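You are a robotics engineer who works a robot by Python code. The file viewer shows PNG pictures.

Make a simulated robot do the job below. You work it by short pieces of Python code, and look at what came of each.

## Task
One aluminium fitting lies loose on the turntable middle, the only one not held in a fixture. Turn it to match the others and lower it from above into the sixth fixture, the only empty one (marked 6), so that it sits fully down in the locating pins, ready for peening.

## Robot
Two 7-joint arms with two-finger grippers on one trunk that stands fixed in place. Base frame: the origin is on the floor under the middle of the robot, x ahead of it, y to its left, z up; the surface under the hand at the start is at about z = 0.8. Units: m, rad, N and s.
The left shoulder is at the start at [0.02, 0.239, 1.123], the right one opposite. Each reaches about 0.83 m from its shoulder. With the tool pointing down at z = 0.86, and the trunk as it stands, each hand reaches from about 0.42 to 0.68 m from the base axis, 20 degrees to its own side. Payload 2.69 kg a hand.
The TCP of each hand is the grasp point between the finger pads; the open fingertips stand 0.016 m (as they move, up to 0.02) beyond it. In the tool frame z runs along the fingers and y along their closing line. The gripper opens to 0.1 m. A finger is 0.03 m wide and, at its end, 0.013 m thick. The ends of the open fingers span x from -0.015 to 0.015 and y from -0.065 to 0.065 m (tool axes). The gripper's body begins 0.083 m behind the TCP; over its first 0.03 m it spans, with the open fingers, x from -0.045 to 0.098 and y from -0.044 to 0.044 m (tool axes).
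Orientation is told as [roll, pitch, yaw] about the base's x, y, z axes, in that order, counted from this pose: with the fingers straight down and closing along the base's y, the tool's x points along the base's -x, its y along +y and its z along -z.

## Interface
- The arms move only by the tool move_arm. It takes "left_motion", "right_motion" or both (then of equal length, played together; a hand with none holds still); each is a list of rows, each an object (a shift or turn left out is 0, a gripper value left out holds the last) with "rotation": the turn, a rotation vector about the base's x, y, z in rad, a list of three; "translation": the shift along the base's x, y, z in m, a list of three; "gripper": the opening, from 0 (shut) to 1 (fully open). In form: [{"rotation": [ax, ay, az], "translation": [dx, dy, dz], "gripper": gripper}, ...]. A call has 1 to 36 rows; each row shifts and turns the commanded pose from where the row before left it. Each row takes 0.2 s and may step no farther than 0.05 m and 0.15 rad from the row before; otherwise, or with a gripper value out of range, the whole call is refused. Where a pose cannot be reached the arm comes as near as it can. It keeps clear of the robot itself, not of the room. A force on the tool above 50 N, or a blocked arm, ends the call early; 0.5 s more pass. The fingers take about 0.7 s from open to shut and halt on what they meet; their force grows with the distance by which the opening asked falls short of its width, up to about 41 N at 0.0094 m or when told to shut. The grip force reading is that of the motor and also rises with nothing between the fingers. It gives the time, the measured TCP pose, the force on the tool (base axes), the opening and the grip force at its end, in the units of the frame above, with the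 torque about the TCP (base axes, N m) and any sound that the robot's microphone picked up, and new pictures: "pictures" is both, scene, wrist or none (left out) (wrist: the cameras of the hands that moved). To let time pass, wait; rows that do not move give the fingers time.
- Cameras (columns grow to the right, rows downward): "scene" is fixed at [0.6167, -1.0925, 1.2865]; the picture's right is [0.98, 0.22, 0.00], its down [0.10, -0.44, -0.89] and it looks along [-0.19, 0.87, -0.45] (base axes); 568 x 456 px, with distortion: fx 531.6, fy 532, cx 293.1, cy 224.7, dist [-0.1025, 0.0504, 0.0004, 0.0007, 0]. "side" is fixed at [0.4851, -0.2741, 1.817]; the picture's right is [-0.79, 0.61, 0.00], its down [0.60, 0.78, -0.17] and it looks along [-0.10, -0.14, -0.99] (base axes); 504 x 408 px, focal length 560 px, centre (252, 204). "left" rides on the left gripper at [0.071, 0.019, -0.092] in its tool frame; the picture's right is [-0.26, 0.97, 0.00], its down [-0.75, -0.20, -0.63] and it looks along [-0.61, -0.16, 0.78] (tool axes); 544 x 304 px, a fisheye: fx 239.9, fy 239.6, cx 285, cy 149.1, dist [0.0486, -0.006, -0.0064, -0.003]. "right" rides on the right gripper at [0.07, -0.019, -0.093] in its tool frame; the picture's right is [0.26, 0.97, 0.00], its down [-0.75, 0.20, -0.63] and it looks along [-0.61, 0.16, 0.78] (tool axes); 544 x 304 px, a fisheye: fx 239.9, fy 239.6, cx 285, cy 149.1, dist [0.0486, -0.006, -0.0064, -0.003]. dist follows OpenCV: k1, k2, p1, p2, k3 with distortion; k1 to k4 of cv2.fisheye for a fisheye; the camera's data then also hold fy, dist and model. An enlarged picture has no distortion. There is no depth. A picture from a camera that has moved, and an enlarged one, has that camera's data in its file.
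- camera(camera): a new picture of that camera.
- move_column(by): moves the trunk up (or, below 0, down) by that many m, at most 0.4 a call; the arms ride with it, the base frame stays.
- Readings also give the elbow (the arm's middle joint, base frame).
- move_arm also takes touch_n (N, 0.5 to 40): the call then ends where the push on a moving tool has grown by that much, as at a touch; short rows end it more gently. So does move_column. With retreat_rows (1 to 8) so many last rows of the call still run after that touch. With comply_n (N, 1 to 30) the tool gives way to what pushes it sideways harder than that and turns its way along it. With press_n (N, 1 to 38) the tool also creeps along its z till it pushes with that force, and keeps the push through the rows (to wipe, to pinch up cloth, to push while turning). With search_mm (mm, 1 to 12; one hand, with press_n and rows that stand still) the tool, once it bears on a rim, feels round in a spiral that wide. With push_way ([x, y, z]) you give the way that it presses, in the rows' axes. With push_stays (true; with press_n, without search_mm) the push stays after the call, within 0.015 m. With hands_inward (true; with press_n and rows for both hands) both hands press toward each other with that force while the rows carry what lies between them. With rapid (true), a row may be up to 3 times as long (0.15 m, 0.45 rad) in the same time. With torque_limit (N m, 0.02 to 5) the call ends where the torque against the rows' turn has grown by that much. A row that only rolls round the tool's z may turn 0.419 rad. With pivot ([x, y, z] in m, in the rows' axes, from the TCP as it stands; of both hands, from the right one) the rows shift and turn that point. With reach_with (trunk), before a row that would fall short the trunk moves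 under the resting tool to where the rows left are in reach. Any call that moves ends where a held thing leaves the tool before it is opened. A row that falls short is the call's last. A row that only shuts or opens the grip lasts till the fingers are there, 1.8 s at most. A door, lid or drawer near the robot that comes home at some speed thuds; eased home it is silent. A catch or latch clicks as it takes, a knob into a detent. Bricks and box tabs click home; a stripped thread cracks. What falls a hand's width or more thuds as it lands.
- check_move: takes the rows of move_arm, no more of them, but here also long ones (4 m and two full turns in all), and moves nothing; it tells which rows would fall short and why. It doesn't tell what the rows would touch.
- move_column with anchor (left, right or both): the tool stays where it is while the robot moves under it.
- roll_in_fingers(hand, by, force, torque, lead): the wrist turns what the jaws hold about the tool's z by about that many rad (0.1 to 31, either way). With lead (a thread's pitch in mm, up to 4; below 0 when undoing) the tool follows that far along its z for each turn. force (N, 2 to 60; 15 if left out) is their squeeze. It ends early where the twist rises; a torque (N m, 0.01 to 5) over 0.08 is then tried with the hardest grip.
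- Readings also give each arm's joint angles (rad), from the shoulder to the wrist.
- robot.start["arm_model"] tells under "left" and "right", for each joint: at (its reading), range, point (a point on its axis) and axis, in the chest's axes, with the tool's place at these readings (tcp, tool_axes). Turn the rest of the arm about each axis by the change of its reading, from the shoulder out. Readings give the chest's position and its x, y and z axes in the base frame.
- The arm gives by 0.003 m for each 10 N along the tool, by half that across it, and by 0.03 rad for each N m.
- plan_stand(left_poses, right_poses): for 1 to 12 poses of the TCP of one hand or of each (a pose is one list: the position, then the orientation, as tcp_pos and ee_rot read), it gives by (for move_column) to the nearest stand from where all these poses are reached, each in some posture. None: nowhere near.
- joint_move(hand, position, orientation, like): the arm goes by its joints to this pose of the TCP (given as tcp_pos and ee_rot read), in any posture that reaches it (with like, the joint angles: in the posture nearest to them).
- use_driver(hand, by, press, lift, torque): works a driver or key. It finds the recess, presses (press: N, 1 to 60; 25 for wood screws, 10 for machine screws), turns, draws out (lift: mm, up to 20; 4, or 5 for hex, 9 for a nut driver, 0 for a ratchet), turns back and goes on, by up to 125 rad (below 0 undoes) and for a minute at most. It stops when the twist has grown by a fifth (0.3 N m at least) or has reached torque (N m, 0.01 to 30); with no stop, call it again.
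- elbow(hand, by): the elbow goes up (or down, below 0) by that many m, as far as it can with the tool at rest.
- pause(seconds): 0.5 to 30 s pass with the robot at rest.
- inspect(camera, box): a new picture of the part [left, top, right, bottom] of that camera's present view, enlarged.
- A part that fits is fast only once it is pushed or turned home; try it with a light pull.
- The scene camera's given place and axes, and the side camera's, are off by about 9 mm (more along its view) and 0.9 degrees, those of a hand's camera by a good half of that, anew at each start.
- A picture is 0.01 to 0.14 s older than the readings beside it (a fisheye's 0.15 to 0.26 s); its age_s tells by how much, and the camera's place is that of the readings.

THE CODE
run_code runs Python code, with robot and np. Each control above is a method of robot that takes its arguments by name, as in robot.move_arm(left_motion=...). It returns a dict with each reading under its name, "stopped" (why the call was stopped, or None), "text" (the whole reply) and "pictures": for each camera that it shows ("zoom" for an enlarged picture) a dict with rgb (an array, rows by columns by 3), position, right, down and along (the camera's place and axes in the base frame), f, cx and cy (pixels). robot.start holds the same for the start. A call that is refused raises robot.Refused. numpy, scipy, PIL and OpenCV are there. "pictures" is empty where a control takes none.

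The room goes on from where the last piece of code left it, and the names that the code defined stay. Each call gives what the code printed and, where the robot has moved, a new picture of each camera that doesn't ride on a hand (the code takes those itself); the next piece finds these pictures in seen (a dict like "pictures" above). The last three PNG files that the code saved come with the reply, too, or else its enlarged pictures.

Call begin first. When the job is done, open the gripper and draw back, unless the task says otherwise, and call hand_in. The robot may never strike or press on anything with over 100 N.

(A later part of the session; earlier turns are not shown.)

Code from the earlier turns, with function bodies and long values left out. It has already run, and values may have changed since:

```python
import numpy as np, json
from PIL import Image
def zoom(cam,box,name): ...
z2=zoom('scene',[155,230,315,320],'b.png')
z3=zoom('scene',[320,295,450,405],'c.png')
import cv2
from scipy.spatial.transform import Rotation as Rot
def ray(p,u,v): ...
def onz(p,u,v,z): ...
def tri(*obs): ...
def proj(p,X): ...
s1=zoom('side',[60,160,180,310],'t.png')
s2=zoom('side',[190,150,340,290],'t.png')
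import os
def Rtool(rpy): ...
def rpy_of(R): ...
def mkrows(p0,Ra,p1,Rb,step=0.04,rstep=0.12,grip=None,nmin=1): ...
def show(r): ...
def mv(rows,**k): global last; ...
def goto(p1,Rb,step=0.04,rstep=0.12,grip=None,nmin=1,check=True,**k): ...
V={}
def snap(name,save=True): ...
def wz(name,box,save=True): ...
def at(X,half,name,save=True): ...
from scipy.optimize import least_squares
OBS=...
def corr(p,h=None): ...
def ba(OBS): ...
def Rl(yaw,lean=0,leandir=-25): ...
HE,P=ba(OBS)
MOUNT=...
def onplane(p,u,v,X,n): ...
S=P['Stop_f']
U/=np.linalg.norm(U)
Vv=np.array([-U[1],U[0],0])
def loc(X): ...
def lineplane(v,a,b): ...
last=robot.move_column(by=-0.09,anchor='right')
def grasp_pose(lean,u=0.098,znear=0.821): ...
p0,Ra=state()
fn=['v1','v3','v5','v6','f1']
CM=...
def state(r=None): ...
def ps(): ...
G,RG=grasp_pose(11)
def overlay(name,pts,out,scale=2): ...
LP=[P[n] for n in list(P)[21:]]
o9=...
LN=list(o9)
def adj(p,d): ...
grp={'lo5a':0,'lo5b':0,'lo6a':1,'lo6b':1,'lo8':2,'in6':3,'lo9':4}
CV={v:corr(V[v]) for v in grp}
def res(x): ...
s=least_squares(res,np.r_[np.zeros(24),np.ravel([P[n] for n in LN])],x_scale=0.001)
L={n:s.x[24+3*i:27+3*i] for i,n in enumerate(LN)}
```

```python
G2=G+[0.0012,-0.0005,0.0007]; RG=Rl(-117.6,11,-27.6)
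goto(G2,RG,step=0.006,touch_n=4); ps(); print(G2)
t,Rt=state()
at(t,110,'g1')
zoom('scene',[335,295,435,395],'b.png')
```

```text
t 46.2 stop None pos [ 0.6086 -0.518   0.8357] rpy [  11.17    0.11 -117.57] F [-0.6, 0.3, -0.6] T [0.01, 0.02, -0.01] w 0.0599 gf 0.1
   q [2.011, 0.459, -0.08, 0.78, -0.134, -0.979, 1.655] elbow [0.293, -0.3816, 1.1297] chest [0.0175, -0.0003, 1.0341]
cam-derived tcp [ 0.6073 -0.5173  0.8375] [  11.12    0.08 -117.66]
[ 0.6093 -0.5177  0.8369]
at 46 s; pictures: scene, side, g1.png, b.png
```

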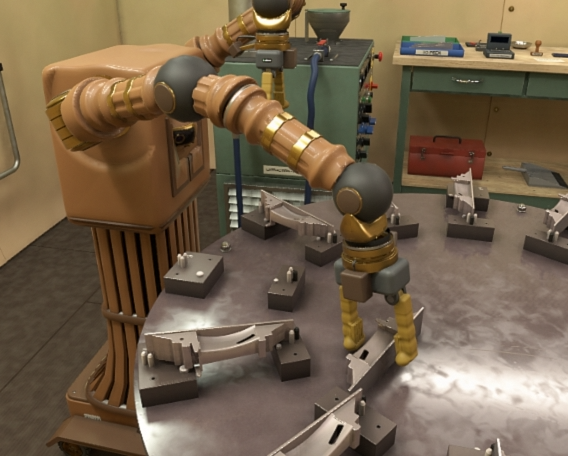

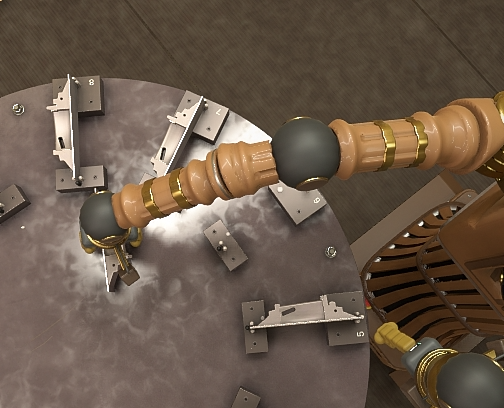

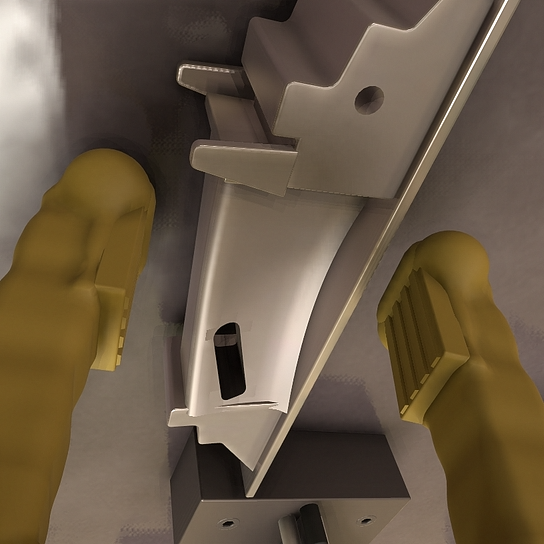

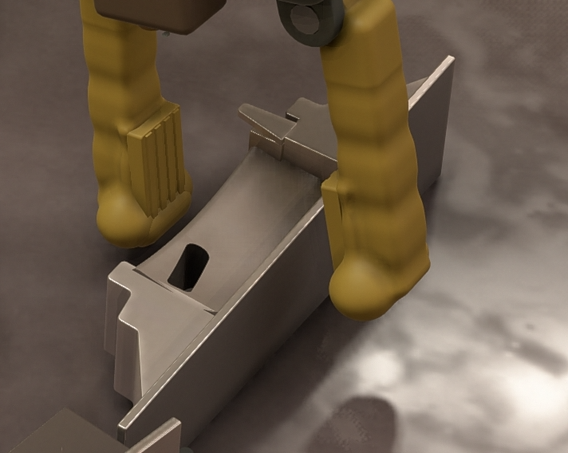

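```python
def pnp(obs,model,x0=None,center=None):
    # rigid motion of model points (about center) that fits the observations
    center=np.mean([model[n] for n in model],0) if center is None else center
    C={v:(corr(V[v]) if isinstance(v,str) and 'state' in V[v] else V[v]) for v in obs}
    def tf(x,X): return Rot.from_rotvec(x[3:]).apply(X-center)+center+x[:3]
    def res(x): return np.concatenate([proj(C[v],tf(x,model[n]))[0]-uv for v in obs for n,uv in obs[v].items()])
    s=least_squares(res,np.zeros(6) if x0 is None else x0,x_scale=0.001,loss='soft_l1')
    print('pnp rms',np.sqrt(np.mean(s.fun**2)).round(2),'max',np.abs(s.fun).max().round(1),'shift',s.x[:3],'rot deg',np.degrees(s.x[3:]).round(2))
    return {n:tf(s.x,model[n]) for n in model},s.x
Lg,x=pnp({'g1':{'hole':(369,100),'Hin':(393,198),'Hstep':(370,24),'Hstep2':(289,83),'lugtop':(191,153),'lugbot':(178,75),'Sboss2':(171,409),'Sboss1':(168,425),'Sstep':(199,442),'Sin':(286,414),'Stri':(252,470),'Stop_f':(246,497),'Stop_b':(253,498)}},L)
p=corr(V['g1']); t,Rt=V['g1']['state']
for (u,v,rr),sg in [((107,196,47),-1),((452,269,38),1)]:
    X=onplane(p,u,v,t+Rt@[0,sg*0.040,0],Rt[:,1]); o,d1=ray(p,u,v); _,d2=ray(p,u,v-rr)
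    print(Rt.T@(X-t),'r',np.linalg.norm(X-o)*np.linalg.norm(np.cross(d1,d2)),loc(X))
print(loc(Lg['Htop_f']),loc(Lg['Stop_f']),loc(Lg['lugbot']))
```

```text
pnp rms 0.94 max 2.7 shift [-0.0017 -0.0006  0.0003] rot deg [-0.15 -0.41 -0.05]
[ 0.007  -0.04    0.0141] r 0.010529990969821827 [0.1045 0.0548 0.8159]
[0.0146 0.04   0.0032] r 0.008690951233002198 [ 0.1124 -0.0215  0.842 ]
[0.1908 0.0006 0.8482] [-0.0016 -0.0008  0.8338] [0.131  0.0412 0.8029]
at 46 s; pictures: none, as the robot has not moved
```

```python
V['sg']=zoom('scene',[335,295,435,395],'t.png'); os.remove('t.png')
M=dict(Lg); M['Stop']=(Lg['Stop_f']+Lg['Stop_b'])/2; M['Htop']=(Lg['Htop_f']+Lg['Htop_b'])/2
ob={'Stop':(121,428),'Htop':(451,57),'lugtop':(241,106),'Sboss1':(108,275),'Sboss2':(123,263),'Sstep':(118,316),'Stri':(143,395)}
def res(d): 
    q=adj(V['sg'],d); return np.r_[np.concatenate([proj(q,M[n])[0]-uv for n,uv in ob.items()]),d/[.01,.01,.01,.015,.015,.015]]
s=least_squares(res,np.zeros(6),x_scale=0.001); print(s.x,s.fun.round(1)); q=adj(V['sg'],s.x)
for uv in [(127,220),(361,289)]:
    for uu in [0.084,0.087,0.09]:
        X=onplane(q,*uv,S+U*uu,U); print(loc(X),Rt.T@(X-t))
```

```text
[-0.0063 -0.0066  0.0122 -0.0019  0.0042 -0.0193] [ 0.1 -3.8  0.2 -1.7 -0.4  3.6  0.6  0.   0.1 -4.1  0.2 -0.6 -1.   6.5
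 -0.6 -0.7  1.2 -0.1  0.3 -1.3]
[0.084  0.0528 0.8209] [-0.0135 -0.0371  0.0096]
[0.087  0.0546 0.818 ] [-0.0105 -0.0395  0.012 ]
[0.09   0.0565 0.8152] [-0.0075 -0.0418  0.0145]
[ 0.084  -0.0277  0.8372] [-0.0138  0.045   0.0091]
[ 0.087  -0.0263  0.8344] [-0.0108  0.0431  0.0115]
[ 0.09   -0.0249  0.8317] [-0.0078  0.0412  0.014 ]
at 46 s; pictures: 140_zoom.png
```

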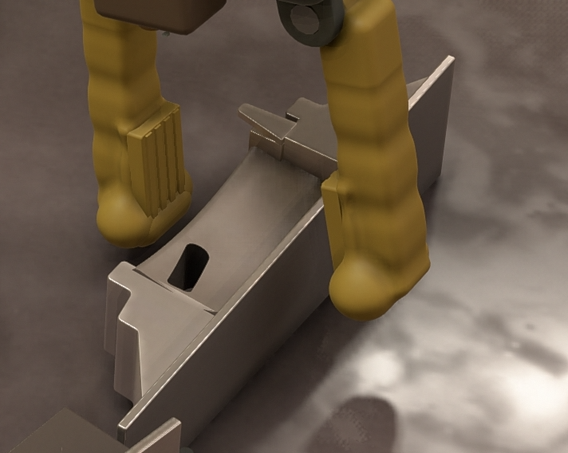

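```python
mv([{'translation':[0,0,-0.0015]},{'gripper':0.5},{'gripper':0.42},{}])
mv([{'gripper':0.37},{},{'gripper':0.33},{},{}])
mv([{'gripper':0.29},{},{'gripper':0.24},{},{'gripper':0.0},{},{}])
t,Rt=ps(); at(t,110,'g2'); V['sg2']=zoom('scene',[335,295,435,395],'b.png')
```

```text
t 47.4 stop None pos [ 0.6105 -0.5188  0.8343] rpy [  10.83    0.17 -118.03] F [0.1, 0.1, 0.4] T [0.01, 0.01, 0.01] w 0.042 gf 0.2
   q [1.998, 0.459, -0.077, 0.763, -0.129, -0.991, 1.658] elbow [0.2928, -0.3825, 1.1282] chest [0.0174, -0.0002, 1.0341]
t 48.8 stop None pos [ 0.6091 -0.5183  0.8338] rpy [  11.      0.11 -117.91] F [0.3, -0.4, 1.4] T [-0.05, 0.01, 0.02] w 0.0364 gf 10.9
   q [2.009, 0.459, -0.08, 0.78, -0.131, -0.977, 1.656] elbow [0.2924, -0.3821, 1.1297] chest [0.0175, -0.0003, 1.0341]
t 50.9 stop None pos [ 0.6091 -0.5182  0.8339] rpy [  10.89    0.11 -117.74] F [-0.1, -0.8, 1.3] T [0.17, 0.02, -0.02] w 0.0363 gf 40.5
   q [2.005, 0.457, -0.079, 0.775, -0.131, -0.983, 1.656] elbow [0.2934, -0.3854, 1.1302] chest [0.0174, -0.0003, 1.0341]
cam-derived tcp [ 0.6084 -0.5174  0.8354] [  10.88    0.05 -117.87]
at 51 s; pictures: scene, side, g2.png, b.png
```

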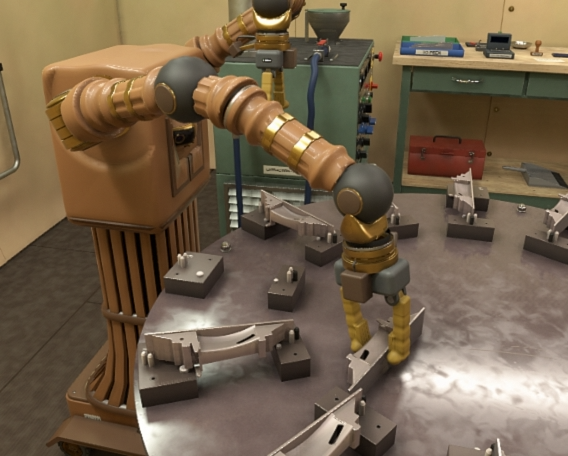

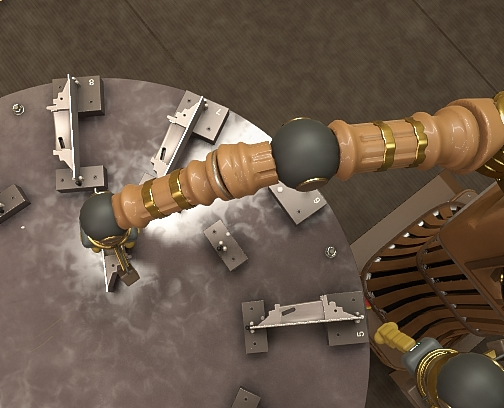

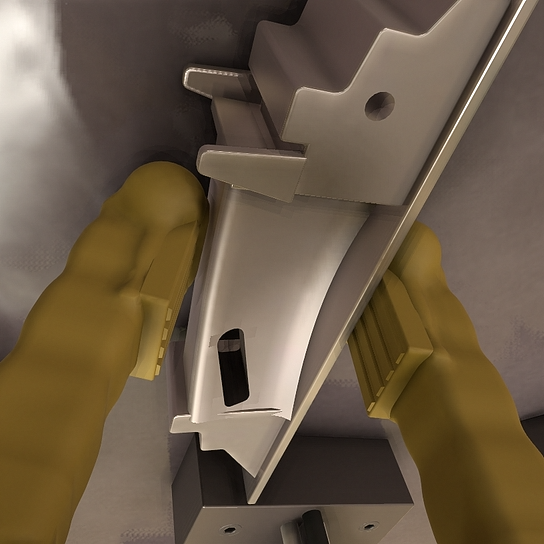

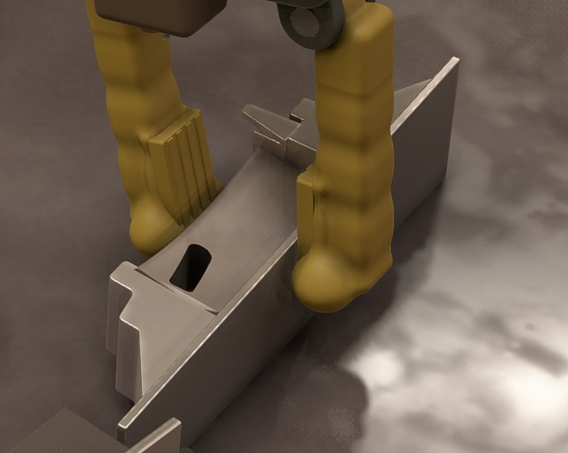

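```python
d=np.array([0,0,0.0025])+Vv*0.0005+U*0.0003
mv([{'translation':d.tolist()}]*4+[{}]*3)
last=robot.pause(seconds=1.5); show(last)
t,Rt=ps(); at(t,110,'g3'); V['sg3']=zoom('scene',[335,295,435,395],'b.png')
```

```text
t 52.4 stop None pos [ 0.6085 -0.5163  0.8439] rpy [  10.94   -0.06 -117.86] F [0.1, 0.7, -3.7] T [-0.02, 0.0, -0.01] w 0.0363 gf 39.2
   q [2.033, 0.452, -0.091, 0.796, -0.136, -0.988, 1.66] elbow [0.2927, -0.3809, 1.1376] chest [0.0177, -0.0004, 1.0341]
t 53.9 stop None pos [ 0.6086 -0.5162  0.8439] rpy [  10.94   -0.06 -117.86] F [0.1, 0.4, -2.1] T [0.02, 0.01, -0.03] w 0.0363 gf 39.1
   q [2.033, 0.452, -0.091, 0.794, -0.136, -0.988, 1.66] elbow [0.2927, -0.3809, 1.1376] chest [0.0177, -0.0005, 1.0341]
cam-derived tcp [ 0.6068 -0.5158  0.8447] [  10.93   -0.09 -117.81]
at 54 s; pictures: scene, side, g3.png, b.png
```

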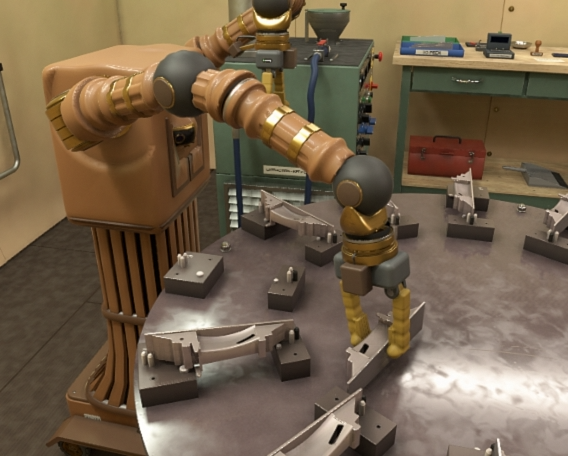

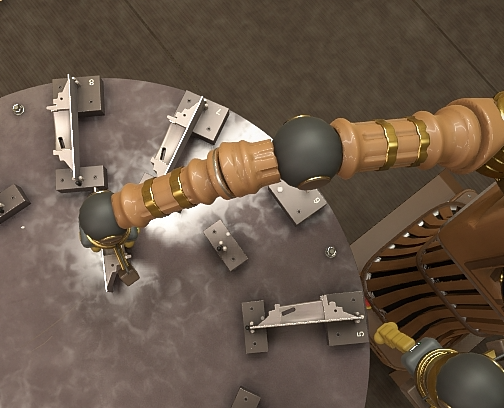

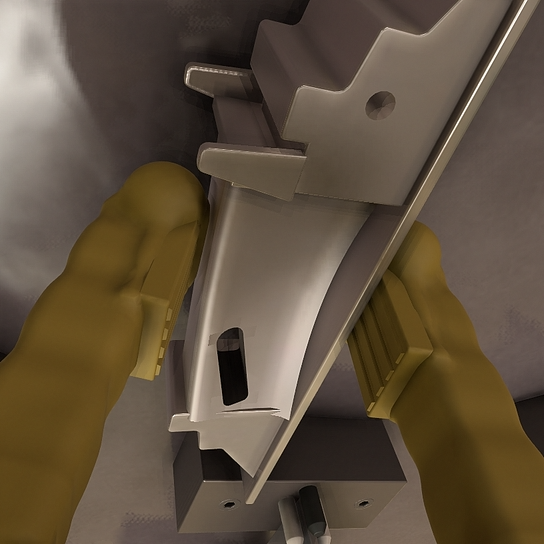

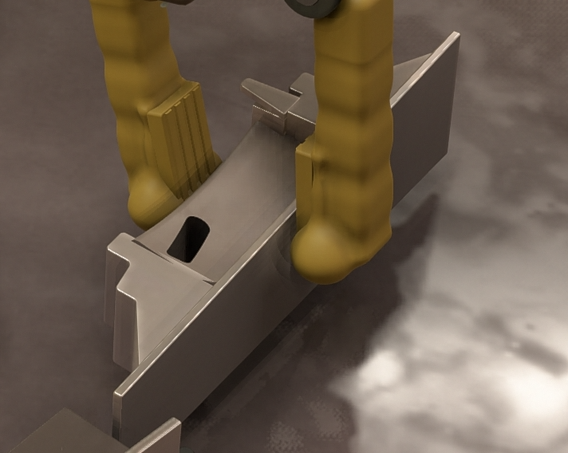

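```python
t,Rt=state()
goto([0.598,-0.503,0.895],Rt,step=0.01)
goto([0.55,-0.45,0.95],Rt,step=0.015)
Rn=Rot.from_rotvec([0,0,np.radians(177.1-62.2)]).as_matrix()@Rt
goto([0.44,-0.40,0.95],Rn,step=0.015,rstep=0.07)
t,Rt=ps(); at(t,110,'g4'); snap('v10')
```

```text
t 55.6 stop None pos [ 0.6005 -0.5045  0.8971] rpy [  10.94   -0.06 -117.86] F [0.2, 0.2, -3.2] T [-0.01, -0.02, -0.01] w 0.0363 gf 39.1
   q [2.176, 0.422, -0.131, 0.888, -0.15, -1.028, 1.682] elbow [0.2777, -0.372, 1.1786] chest [0.0177, -0.0004, 1.0341]
t 57.6 stop None pos [ 0.5498 -0.4489  0.9477] rpy [  11.23    0.29 -117.8 ] F [-0.3, -0.3, -2.0] T [0.02, 0.0, 0.03] w 0.0363 gf 39.6
   q [2.501, 0.328, -0.188, 1.319, -0.197, -0.92, 1.796] elbow [0.2253, -0.3483, 1.259] chest [0.0182, -0.0008, 1.033]
t 64.3 stop None pos [ 0.4394 -0.3992  0.9522] rpy [11.    0.17 -2.98] F [-0.3, 0.4, -3.8] T [-0.02, -0.02, 0.0] w 0.0363 gf 39.6
   q [2.77, 0.798, 0.152, 1.66, -0.653, -1.199, 0.162] elbow [0.1311, -0.4659, 1.2344] chest [0.0193, -0.0005, 1.0342]
cam-derived tcp [ 0.4395 -0.3976  0.9517] [11.04  0.22 -3.08]
at 64 s; pictures: scene, side, g4.png, v10.png
```

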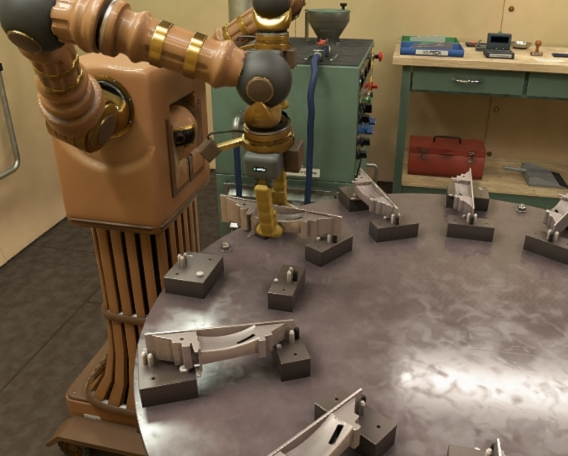

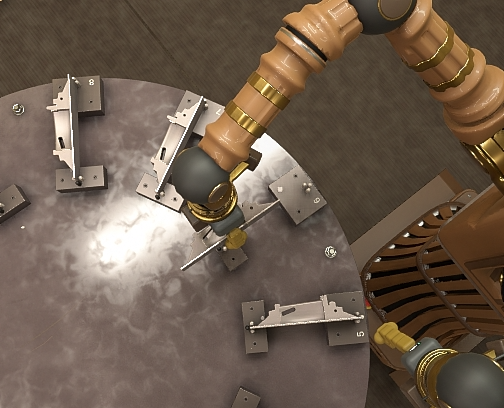

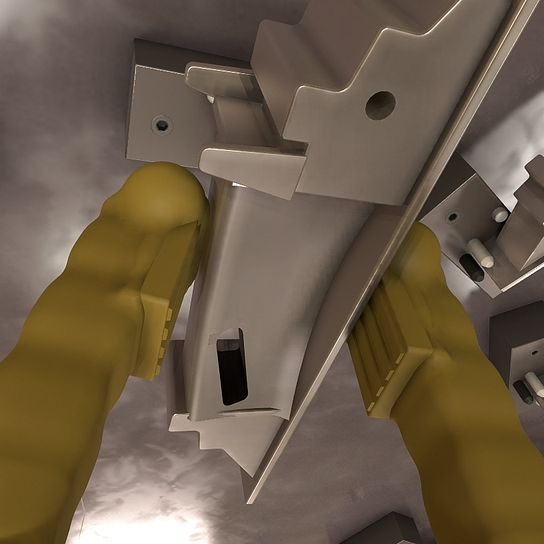

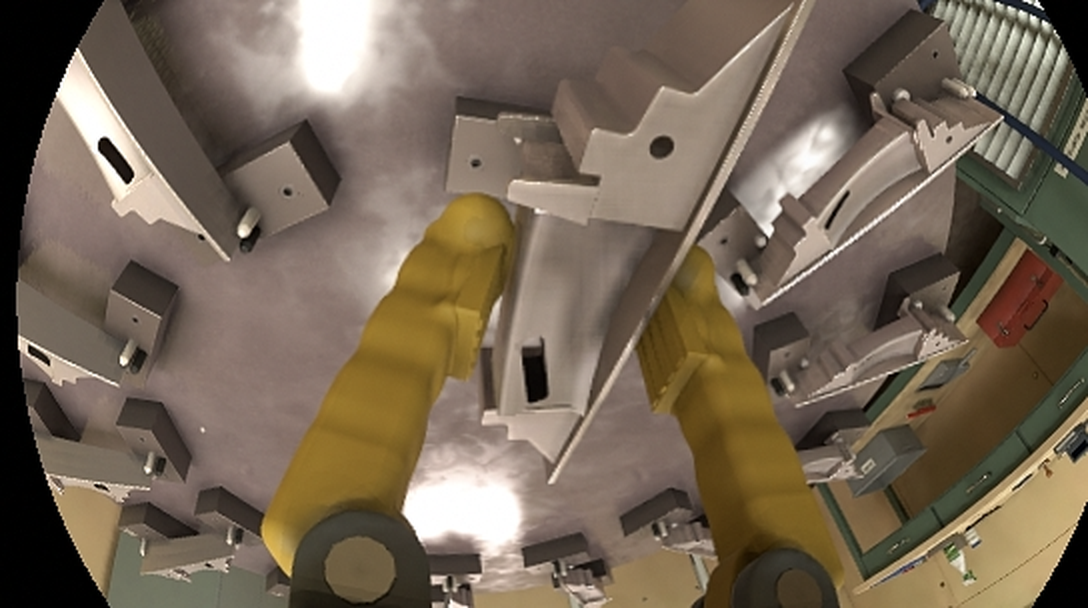

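```python
# part frame from the plate
nrm=np.cross(L['Htop_f']-L['Stop_f'],L['Htop_f']-L['Hbot_f']); nrm/=np.linalg.norm(nrm); 
if nrm@Vv<0: nrm=-nrm
L['Sbot_f']=onplane(adj(CV['lo5a'],np.array([0.0005,0,0.0012,0.0018,-0.0003,0.0008])),133,231,L['Stop_f'],nrm)
print('Sbot',loc(L['Sbot_f']),'Hbot',loc(L['Hbot_f']),nrm)
eu=L['Hbot_f']-L['Sbot_f']; eu/=np.linalg.norm(eu); print('eu',eu)
eu=np.cross(nrm,[0,0,1]); eu/=np.linalg.norm(eu); ew=np.cross(eu,nrm); RP=np.stack([eu,nrm,ew],1)
OP=(L['Hbot_f']+L['Sbot_f'])/2-nrm*0.0013
MP={n:RP.T@(L[n]-OP) for n in L}
for n in MP: print(n,MP[n])
def fitpose(obs,R,O,cams=None):
    C={v:(cams[v] if cams and v in cams else corr(V[v])) for v in obs}
    def res(x):
        RR=Rot.from_rotvec(x[3:]).as_matrix()@R
        return np.concatenate([proj(C[v],O+x[:3]+RR@MP[n])[0]-uv for v in obs for n,uv in obs[v].items()])
    s=least_squares(res,np.zeros(6),x_scale=0.001,loss='soft_l1')
    RR=Rot.from_rotvec(s.x[3:]).as_matrix()@R
    print('rms',np.sqrt(np.mean(s.fun**2)).round(2),'max',np.abs(s.fun).max().round(1),'O',O+s.x[:3],'rpy',Rot.from_matrix(RR).as_euler('xyz',degrees=True).round(2))
    return RR,O+s.x[:3]
tg,Rg=V['g2']['state']; t,Rt=V['g4']['state']
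og4={'hole':(380,105),'Hin':(403,205),'Hstep':(384,28),'Hstep2':(300,87),'lugtop':(198,158),'lugbot':(185,74),'Sboss2':(173,415),'Sboss1':(169,430),'Sstep':(200,448),'Sin':(290,417),'Stri':(253,476),'Stop_f':(247,503),'Stop_b':(254,504)}
Rp,Op=fitpose({'g4':og4},Rt@Rg.T@RP,t+Rt@Rg.T@(OP-tg))
RinH=Rt.T@Rp; OinH=Rt.T@(Op-t); print('in hand',OinH,RinH)
wz('g4h',[290,0,420,60]); 
V['sd1']=zoom('side',[170,160,330,290],'a.png'); V['sc1']=zoom('scene',[160,180,350,320],'b.png')
```

```text
Sbot [-0.0005 -0.0026  0.8018] Hbot [ 0.1922 -0.0014  0.8001] [-0.8867  0.4621 -0.0135]
eu [ 0.4623  0.8867 -0.0089]
Htop_f [0.0963 0.0013 0.0467]
Htop_b [ 0.0965 -0.0012  0.0464]
Hbot_f [ 0.0964  0.0013 -0.0009]
Htri [0.0874 0.0016 0.0434]
hole [0.052  0.0152 0.0413]
Hin [0.0332 0.0017 0.0397]
Hstep [0.0636 0.0198 0.0424]
Hstep2 [0.0524 0.0299 0.0419]
lugtop [0.0364 0.0429 0.0408]
lugbot [0.0366 0.0432 0.0023]
Sboss2 [-0.0422  0.0354  0.0359]
Sboss1 [-0.0502  0.0351  0.0353]
Sstep [-0.0613  0.0243  0.0335]
Sin [-0.0435  0.0017  0.0353]
Stri [-0.0832  0.0018  0.03  ]
Stop_f [-0.0961  0.0013  0.0325]
Stop_b [-0.0964 -0.0012  0.0326]
Sbot_f [-0.0964  0.0013  0.0009]
rms 0.83 max 2.0 O [ 0.443  -0.3766  0.9185] rpy [ -1.46  -0.51 176.56]
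in hand [-0.0025  0.0145  0.0367] [[ 1.      0.0063 -0.0049]
 [ 0.007  -0.986   0.1665]
 [-0.0038 -0.1665 -0.986 ]]
at 64 s; pictures: g4h.png, a.png, b.png
```

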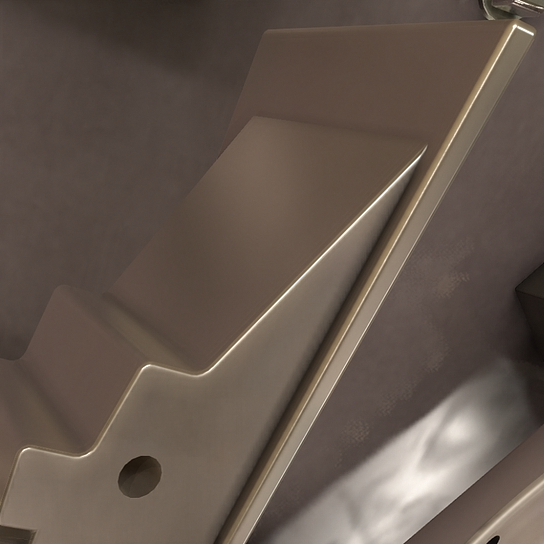

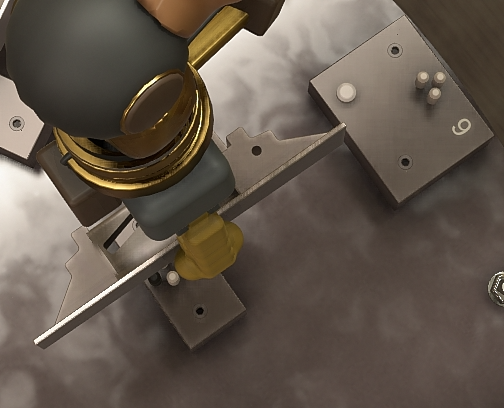

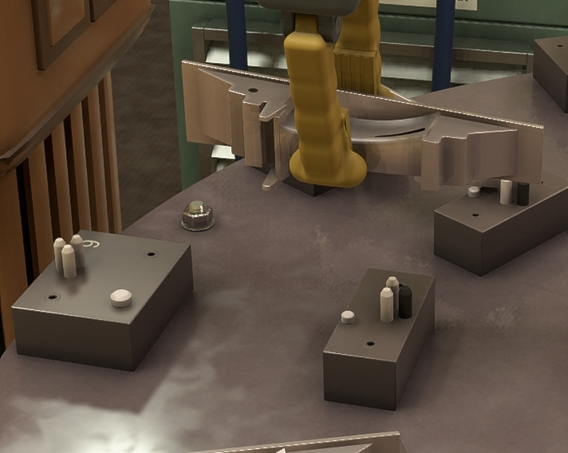

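```python
og4h={'Htop_f':(516,22),'Htop_b':(536,30),'Hbot_f':(266,29),'Htri':(427,146),'hole':(140,477),'Hstep':(146,365),'Hstep2':(21,448)}
Rp,Op=fitpose({'g4':og4,'g4h':og4h},Rp,Op)
t,Rt=V['g4']['state']; RinH=Rt.T@Rp; OinH=Rt.T@(Op-t); print(OinH)
oc=(P['oa']+P['ob'])/2; ic=(P['ia']+P['ib'])/2; FU=oc-ic; FU[2]=0; FU/=np.linalg.norm(FU); FV=np.array([-FU[1],FU[0],0])
FC=(P['oe']+P['ik'])/2; FC=FC-FV*((FC-ic)@FV); FC[2]=0.8326
RF=np.stack([FU,FV,[0,0,1]],1); print(FC,np.degrees(np.arctan2(FU[1],FU[0])))
def tool_for(O,R): 
    Rt=R@RinH.T; return O-Rt@OinH,Rt
RFd=RF@Rot.from_rotvec([0,np.radians(-0.25),0]).as_matrix()
tt,RR=tool_for(FC+[0,0,0.06],RFd); goto(tt,RR,step=0.015)
tt,RR=tool_for(FC+[0,0,0.0265],RFd); goto(tt,RR,step=0.006,touch_n=3); mv([{}]*3)
t,Rt=ps(); print(tt,np.degrees(rpy_of(RR)))
V['sd2']=zoom('side',[190,150,340,290],'a.png'); V['sc2']=zoom('scene',[155,205,315,320],'b.png'); snap('v11')
```

```text
rms 0.93 max 2.3 O [ 0.4434 -0.3765  0.9181] rpy [ -1.26  -0.3  176.46]
[-0.0029  0.0144  0.0371]
[ 0.3692 -0.3796  0.8326] 176.96023029383116
t 65.5 stop stopped in row 4 (right hand): the held thing left the tool; the commanded pose is now the measured one pos [ 0.4175 -0.397   0.9438] rpy [10.54  0.11 -2.92] F [-0.5, 0.4, 0.2] T [0.01, 0.03, -0.01] w 0.0 gf 38.6
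   q [2.859, 0.834, 0.093, 1.77, -0.703, -1.169, 0.201] elbow [0.1097, -0.4752, 1.2346] chest [0.0192, 0.0005, 1.0325]
t 69.0 stop None pos [ 0.3659 -0.4013  0.8947] rpy [ 9.91 -0.17 -2.81] F [-0.5, -0.1, -0.8] T [0.04, 0.01, 0.02] w 0.0 gf 38.9
   q [2.995, 0.894, -0.106, 2.0, -0.829, -1.016, 0.258] elbow [0.0773, -0.4905, 1.2251] chest [0.0187, 0.0003, 1.0321]
t 69.7 stop None pos [ 0.3657 -0.4012  0.8947] rpy [ 9.91 -0.17 -2.81] F [0.2, 0.2, -0.2] T [-0.02, -0.02, 0.04] w 0.0 gf 38.4
   q [2.995, 0.894, -0.106, 2.0, -0.829, -1.016, 0.258] elbow [0.0773, -0.4905, 1.2251] chest [0.0187, 0.0003, 1.0321]
cam-derived tcp [ 0.3666 -0.4002  0.8938] [ 9.84 -0.19 -2.89]
[ 0.3655 -0.4     0.8932] [ 9.7816  0.1792 -2.5783]
at 70 s; pictures: scene, side, a.png, b.png, v11.png
```

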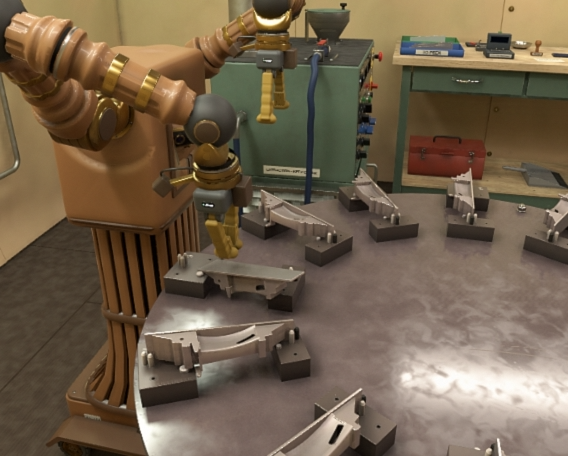

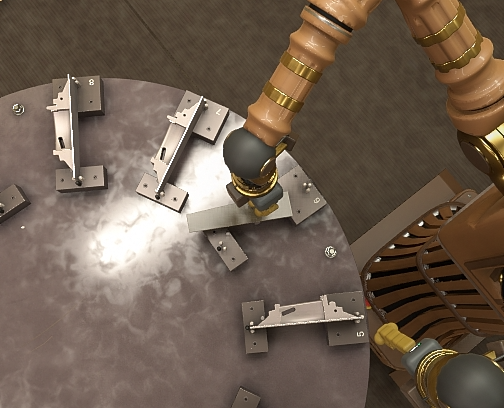

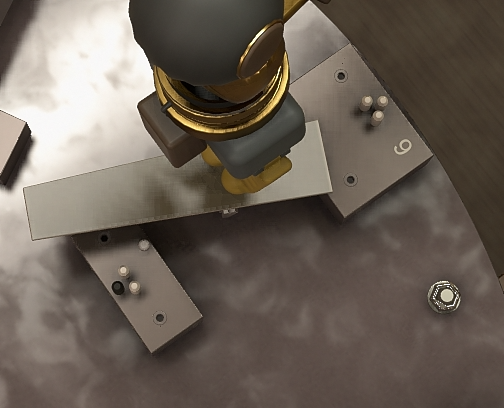

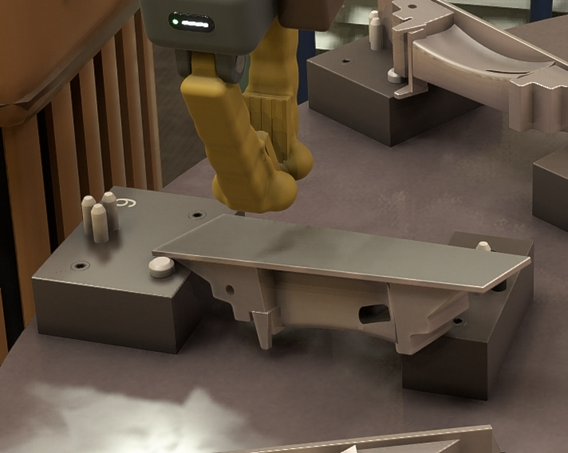

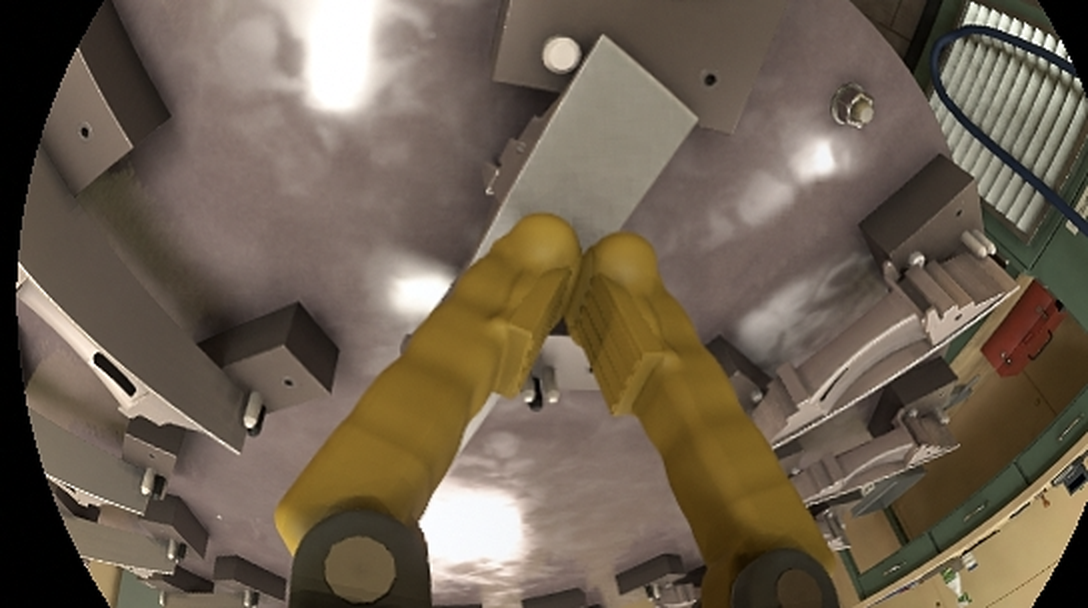

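```python
def mv(rows,**k):
    global last
    last=robot.move_arm(right_motion=rows,**k); show(last)
    if 'sound' in last['text']: print([l for l in last['text'].split('\n') if 'sound' in l])
    if last['stopped'] and 'left the tool' in last['stopped']: raise RuntimeError('lost it')
    return last
goto([0.39,-0.42,0.94],Rl(-15),grip=1.0,step=0.02); mv([{}]*2)
FA=np.array([0.405,-0.40,0.843])
snap('v12'); at(FA,150,'fa1')
V['sc3']=zoom('scene',[185,245,315,320],'b.png')
```

```text
t 70.9 stop None pos [ 0.3884 -0.4189  0.938 ] rpy [ -0.17   0.52 -14.61] F [-0.9, -0.7, 0.0] T [-0.02, 0.0, 0.03] w 0.0999 gf 0.0
   q [2.948, 0.714, -0.054, 1.894, -0.787, -1.096, 0.449] elbow [0.0949, -0.4504, 1.2683] chest [0.0188, 0.0004, 1.0326]
t 71.3 stop None pos [ 0.3885 -0.419   0.9382] rpy [ -0.17   0.52 -14.61] F [-0.5, 0.1, 0.5] T [-0.02, -0.04, 0.0] w 0.0999 gf 0.1
   q [2.948, 0.714, -0.054, 1.894, -0.787, -1.096, 0.449] elbow [0.0949, -0.4504, 1.2683] chest [0.0187, 0.0003, 1.0326]
at 71 s; pictures: scene, side, v12.png, fa1.png, b.png
```

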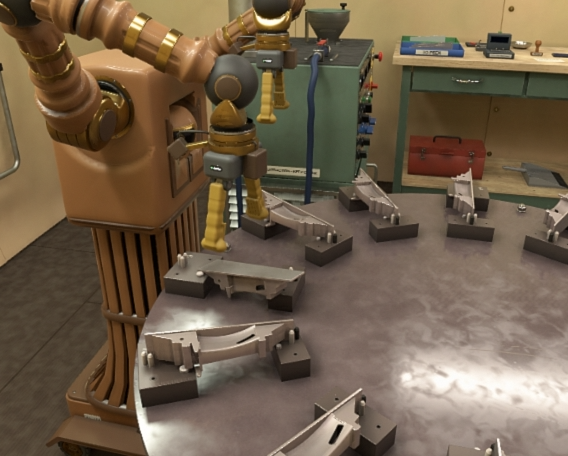

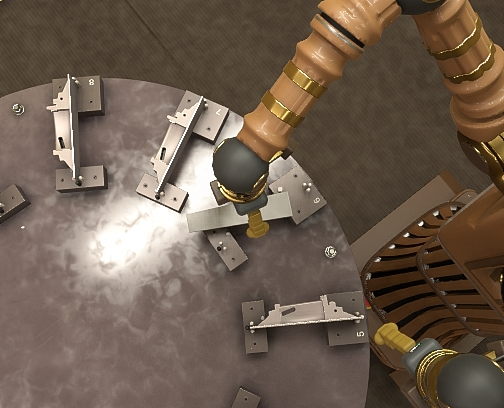

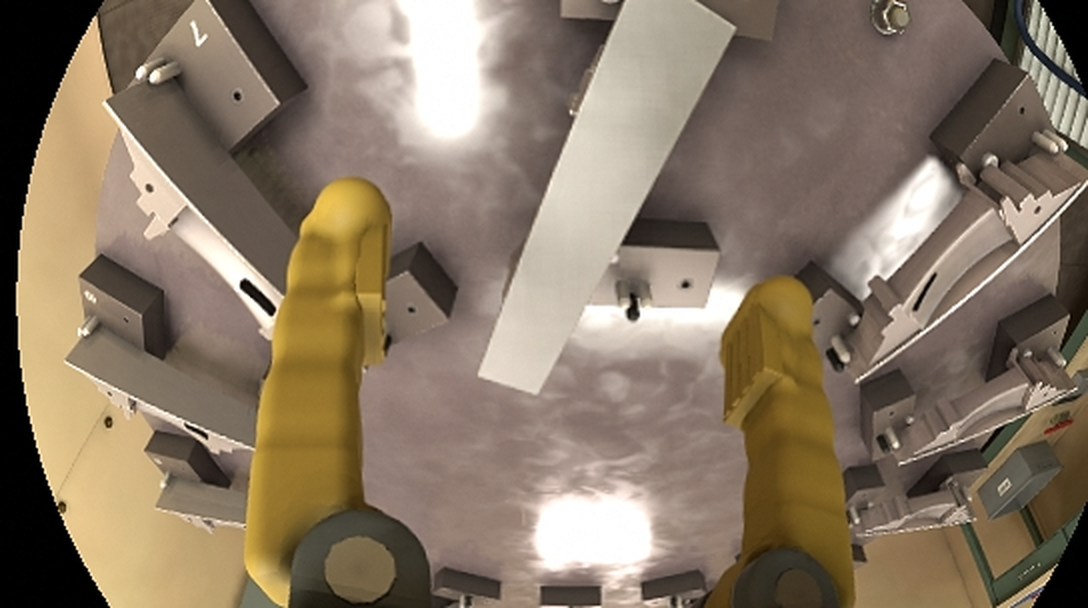

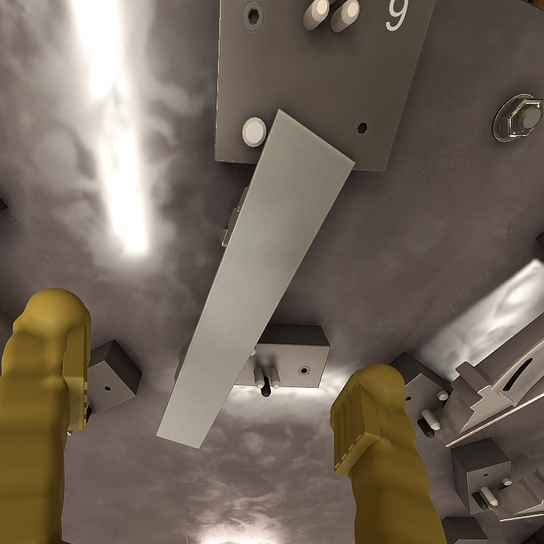

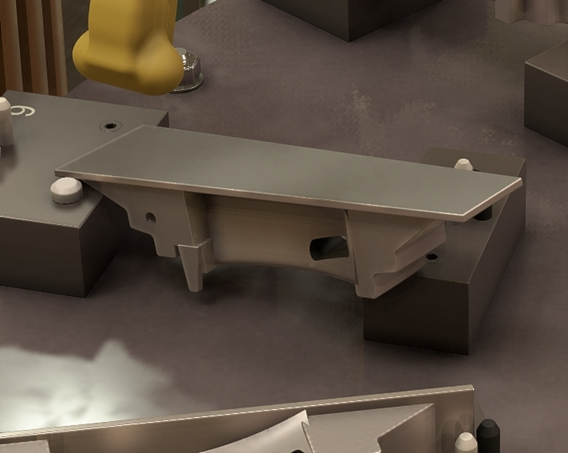

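```python
W=dict(P); W['Stop']=(L['Stop_f']+L['Stop_b'])/2; W['Htop']=(L['Htop_f']+L['Htop_b'])/2; W['hole']=L['hole']
def calib(sets):
    def res(d): return np.r_[np.concatenate([(proj(adj(p,d),W[n])[0]-uv)*w for p,ob,w in sets for n,uv in ob.items()]),d/[.01,.01,.01,.015,.015,.015]]
    s=least_squares(res,np.zeros(6),x_scale=0.001); print(s.x,np.sqrt(np.mean(s.fun**2)),np.abs(s.fun).max()); return s.x
DSIDE=calib([(s2,{'ik':(117,288),'ia':(123,270),'ib':(134,287),'oa':(366,100),'oe':(383,100),'ob':(378,116),'obut':(295,115),'ibut':(144,245),'is1':(104,238),'is2':(159,317),'os1':(341,76),'os2':(350,180),'oc2':(261,106),'oc1':(343,217),'oc3':(433,156),'oc4':(351,43),'ic1':(122,201),'ic4':(70,237),'ic3':(152,353),'ic2':(201,316)},1),(s1,{'Stop':(184,78),'Htop':(221,357),'hole':(235,286)},0.4)])
DSCENE=calib([(z2,{'ik':(499,209),'ia':(476,211),'ib':(484,199),'oa':(99,160),'oe':(88,152),'ob':(109,148),'obut':(162,217),'ibut':(430,241),'is1':(457,277),'os1':(80,222),'os2':(197,171),'oc2':(173,253),'oc4':(32,233),'oc1':(245,159),'ic1':(402,287),'ic4':(488,297),'ic3':(534,195)},1),(z3,{'Stop':(136,386),'Htop':(434,52),'hole':(335,105)},0.4)])
MP['Hbot_b']=np.array([0.0964,-0.0013,-0.0009]); MP['Sbot_b']=np.array([-0.0964,-0.0013,0.0009])
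cams={'sd2':adj(V['sd2'],DSIDE),'sc3':adj(V['sc3'],DSCENE)}
Rguess=Rot.from_euler('xyz',[-90,0,160],degrees=True).as_matrix()
Rf,Of=fitpose({'fa1':{'Htop_b':(280,109),'Hbot_b':(355,163),'Stop_b':(157,435),'Sbot_b':(198,448)},
 'sd2':{'Htop_b':(318,121),'Hbot_b':(332,190),'Stop_b':(23,187),'Sbot_b':(32,239)},
 'sc3':{'Htop_b':(55,170),'Hbot_b':(144,125),'Stop_b':(463,216),'Sbot_b':(521,177),'hole':(151,218),'lugtop':(195,290)}},Rguess,FA,cams)
print(Rf)
for n in ['Htop_b','Hbot_b','Stop_b','Sbot_b','lugtop','lugbot','Sboss1']: print(n,Of+Rf@MP[n])
```

```text
[-0.0037 -0.0006  0.0272 -0.0011  0.0019 -0.0114] 0.7936454756755957 2.717042762219128
[-0.004   0.0024  0.0056 -0.0026  0.0059 -0.0179] 1.0215307274670489 2.28946206637479
rms 1.89 max 5.2 O [ 0.4102 -0.3918  0.8561] rpy [-87.45  14.06 153.2 ]
[[-0.8658  0.1965 -0.4601]
 [ 0.4374 -0.1491 -0.8868]
 [-0.2429 -0.9691  0.0432]]
Htop_b [ 0.3051 -0.3906  0.8358]
Hbot_b [ 0.3269 -0.3486  0.8339]
Stop_b [ 0.4785 -0.4627  0.8821]
Sbot_b [ 0.493  -0.4346  0.8808]
lugtop [ 0.3683 -0.4185  0.8075]
lugbot [ 0.3859 -0.3843  0.8054]
Sboss1 [ 0.4443 -0.4503  0.8358]
at 71 s; pictures: none, as the robot has not moved
```

```python
sd=adj(robot.start['pictures']['side'],DSIDE)
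pts=np.array([onz(sd,*uv,0.85) for uv in [(247,327),(220,249),(159,196),(79,181)]]); print(pts)
s=least_squares(lambda x:np.linalg.norm(pts[:,:2]-x[:2],axis=1)-x[2],[0.74,-0.4,0.27]); print(s.x,s.fun); TC=s.x[:2]
for nm,uvs in {'b5':[(243,302),(264,300),(268,351),(246,353)],'b7':[(136,192),(146,173),(189,194),(180,212)],'b8':[(56,170),(56,191),(104,188),(103,167)]}.items():
    print(nm,[onz(sd,*uv,0.8325)[:2].round(3).tolist() for uv in uvs])
def hand_on_part(R,O,u,d,w=None):
    # tool closing across w, fingers along +v; tool x along +u
    if w is None: w=0.0198+0.036*u
    Rt=R@np.array([[1,0,0],[0,0,1],[0,-1,0.]])
    return O+R@np.array([u,d-0.010,w]),Rt
tg,Rg=hand_on_part(Rf,Of,0.007,0.017); print(tg,np.degrees(rpy_of(Rg)),np.linalg.det(Rg))
for sy in [-1,1]:
    for sx in [-1,1]: print(sy,sx,tg+Rg@[sx*0.010,sy*0.038,0.010])
goto(tg-Rg[:,2]*0.045,Rg,grip=0.56,step=0.015); mv([{}]*2); ps()
at(tg,140,'fa2')
```

```text
[[ 0.5138 -0.2461  0.85  ]
 [ 0.4681 -0.3823  0.85  ]
 [ 0.4962 -0.5262  0.85  ]
 [ 0.5938 -0.638   0.85  ]]
[ 0.7516 -0.4017  0.2842] [-0.  0. -0.  0.]
b5 [[0.493, -0.284], [0.462, -0.264], [0.511, -0.19], [0.543, -0.212]]
b7 [[0.525, -0.563], [0.49, -0.58], [0.451, -0.5], [0.484, -0.483]]
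b8 [[0.617, -0.688], [0.64, -0.655], [0.567, -0.605], [0.546, -0.639]]
[ 0.3963 -0.4076  0.8485] [ -2.5506 -14.0554 -26.8043] 1.0000000000000002
-1 -1 [ 0.3894 -0.4471  0.8429]
-1 1 [ 0.3721 -0.4384  0.838 ]
1 -1 [ 0.4244 -0.3797  0.8396]
1 1 [ 0.4071 -0.371   0.8347]
t 72.8 stop None pos [ 0.389  -0.4034  0.8942] rpy [ -2.69 -14.15 -27.1 ] F [0.3, -0.1, -1.0] T [0.0, 0.01, 0.0] w 0.0565 gf 0.0
   q [2.916, 0.49, -0.188, 2.168, -1.0, -0.588, 0.949] elbow [0.1124, -0.3961, 1.3013] chest [0.0187, 0.0003, 1.0324]
t 73.2 stop None pos [ 0.3886 -0.4036  0.894 ] rpy [ -2.69 -14.04 -27.1 ] F [-0.3, -0.1, 0.5] T [0.02, -0.03, 0.0] w 0.0565 gf 0.1
   q [2.918, 0.49, -0.19, 2.169, -1.0, -0.588, 0.948] elbow [0.1086, -0.397, 1.3017] chest [0.0187, 0.0003, 1.0324]
cam-derived tcp [ 0.3888 -0.4032  0.8953] [ -2.65 -14.18 -27.12]
at 73 s; pictures: scene, side, fa2.png
```

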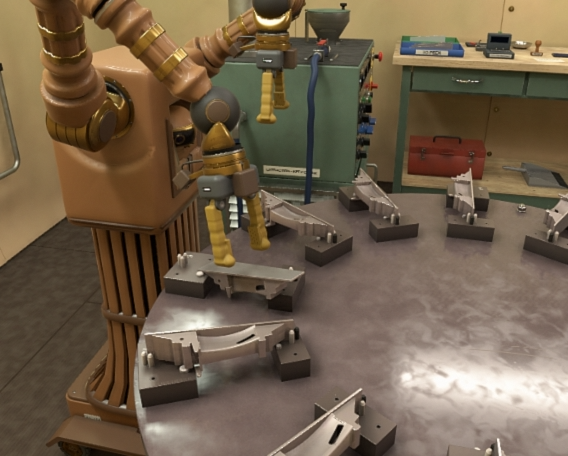

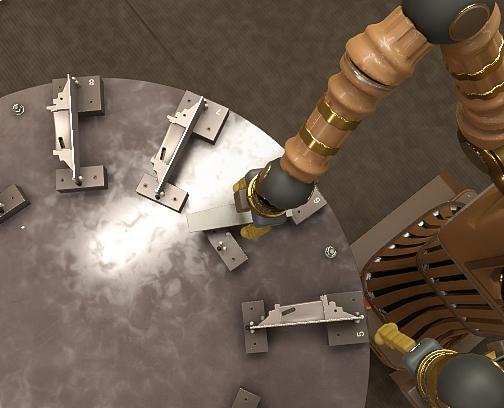

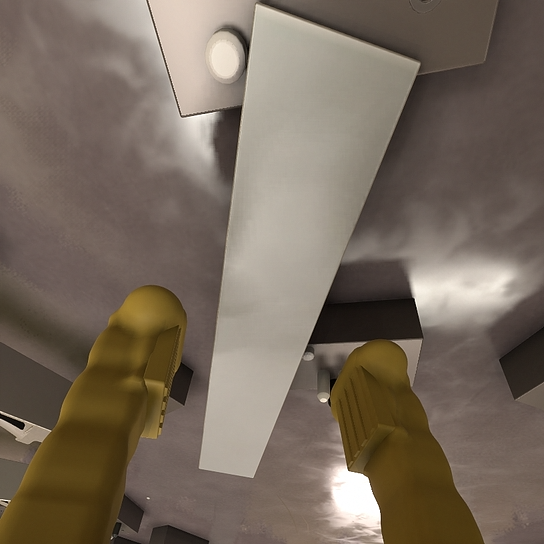

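```python
Rf,Of=fitpose({'fa2':{'Htop_b':(256,3),'Hbot_b':(420,63),'Stop_b':(199,468),'Sbot_b':(254,477)},
 'sd2':{'Htop_b':(318,121),'Hbot_b':(332,190),'Stop_b':(23,187),'Sbot_b':(32,239)},
 'sc3':{'Htop_b':(55,170),'Hbot_b':(144,125),'Stop_b':(463,216),'Sbot_b':(521,177),'hole':(151,218),'lugtop':(195,290)}},Rf,Of,cams)
tg,Rg=hand_on_part(Rf,Of,0.007,0.017); print(tg)
goto(tg-Rg[:,2]*0.03,Rg,step=0.006)
goto(tg,Rg,step=0.004,touch_n=2.5); mv([{}]*2); t,Rt=ps(); print(Rf.T@(t-Of))
at(t,130,'fa3'); V['sc4']=zoom('scene',[185,235,315,320],'b.png')
```

```text
rms 2.14 max 5.6 O [ 0.4108 -0.3926  0.8567] rpy [-87.3   14.18 153.06]
[ 0.3969 -0.4083  0.8492]
t 74.3 stop None pos [ 0.3893 -0.404   0.8772] rpy [ -2.41 -14.44 -26.76] F [-0.7, 0.4, -0.4] T [-0.01, 0.0, -0.03] w 0.0565 gf 0.1
   q [2.866, 0.476, -0.206, 2.176, -1.033, -0.513, 0.976] elbow [0.1259, -0.3906, 1.2969] chest [0.0188, 0.0004, 1.0324]
t 76.6 stop None pos [ 0.3957 -0.4081  0.8494] rpy [ -2.58 -13.81 -27.22] F [-0.5, 0.1, -0.7] T [-0.01, -0.01, 0.02] w 0.0565 gf 0.2
   q [2.761, 0.457, -0.216, 2.149, -1.058, -0.435, 1.012] elbow [0.1503, -0.3869, 1.2885] chest [0.0187, 0.0003, 1.0324]
t 77.0 stop None pos [ 0.3954 -0.4082  0.8494] rpy [ -2.58 -13.81 -27.22] F [-0.3, 0.0, -0.6] T [0.0, 0.0, -0.02] w 0.0565 gf 0.0
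   q [2.761, 0.457, -0.218, 2.15, -1.058, -0.433, 1.012] elbow [0.1503, -0.3869, 1.2885] chest [0.0187, 0.0003, 1.0324]
cam-derived tcp [ 0.3958 -0.4081  0.8505] [ -2.58 -13.98 -27.17]
[0.0077 0.0055 0.0204]
at 77 s; pictures: scene, side, fa3.png, b.png
```

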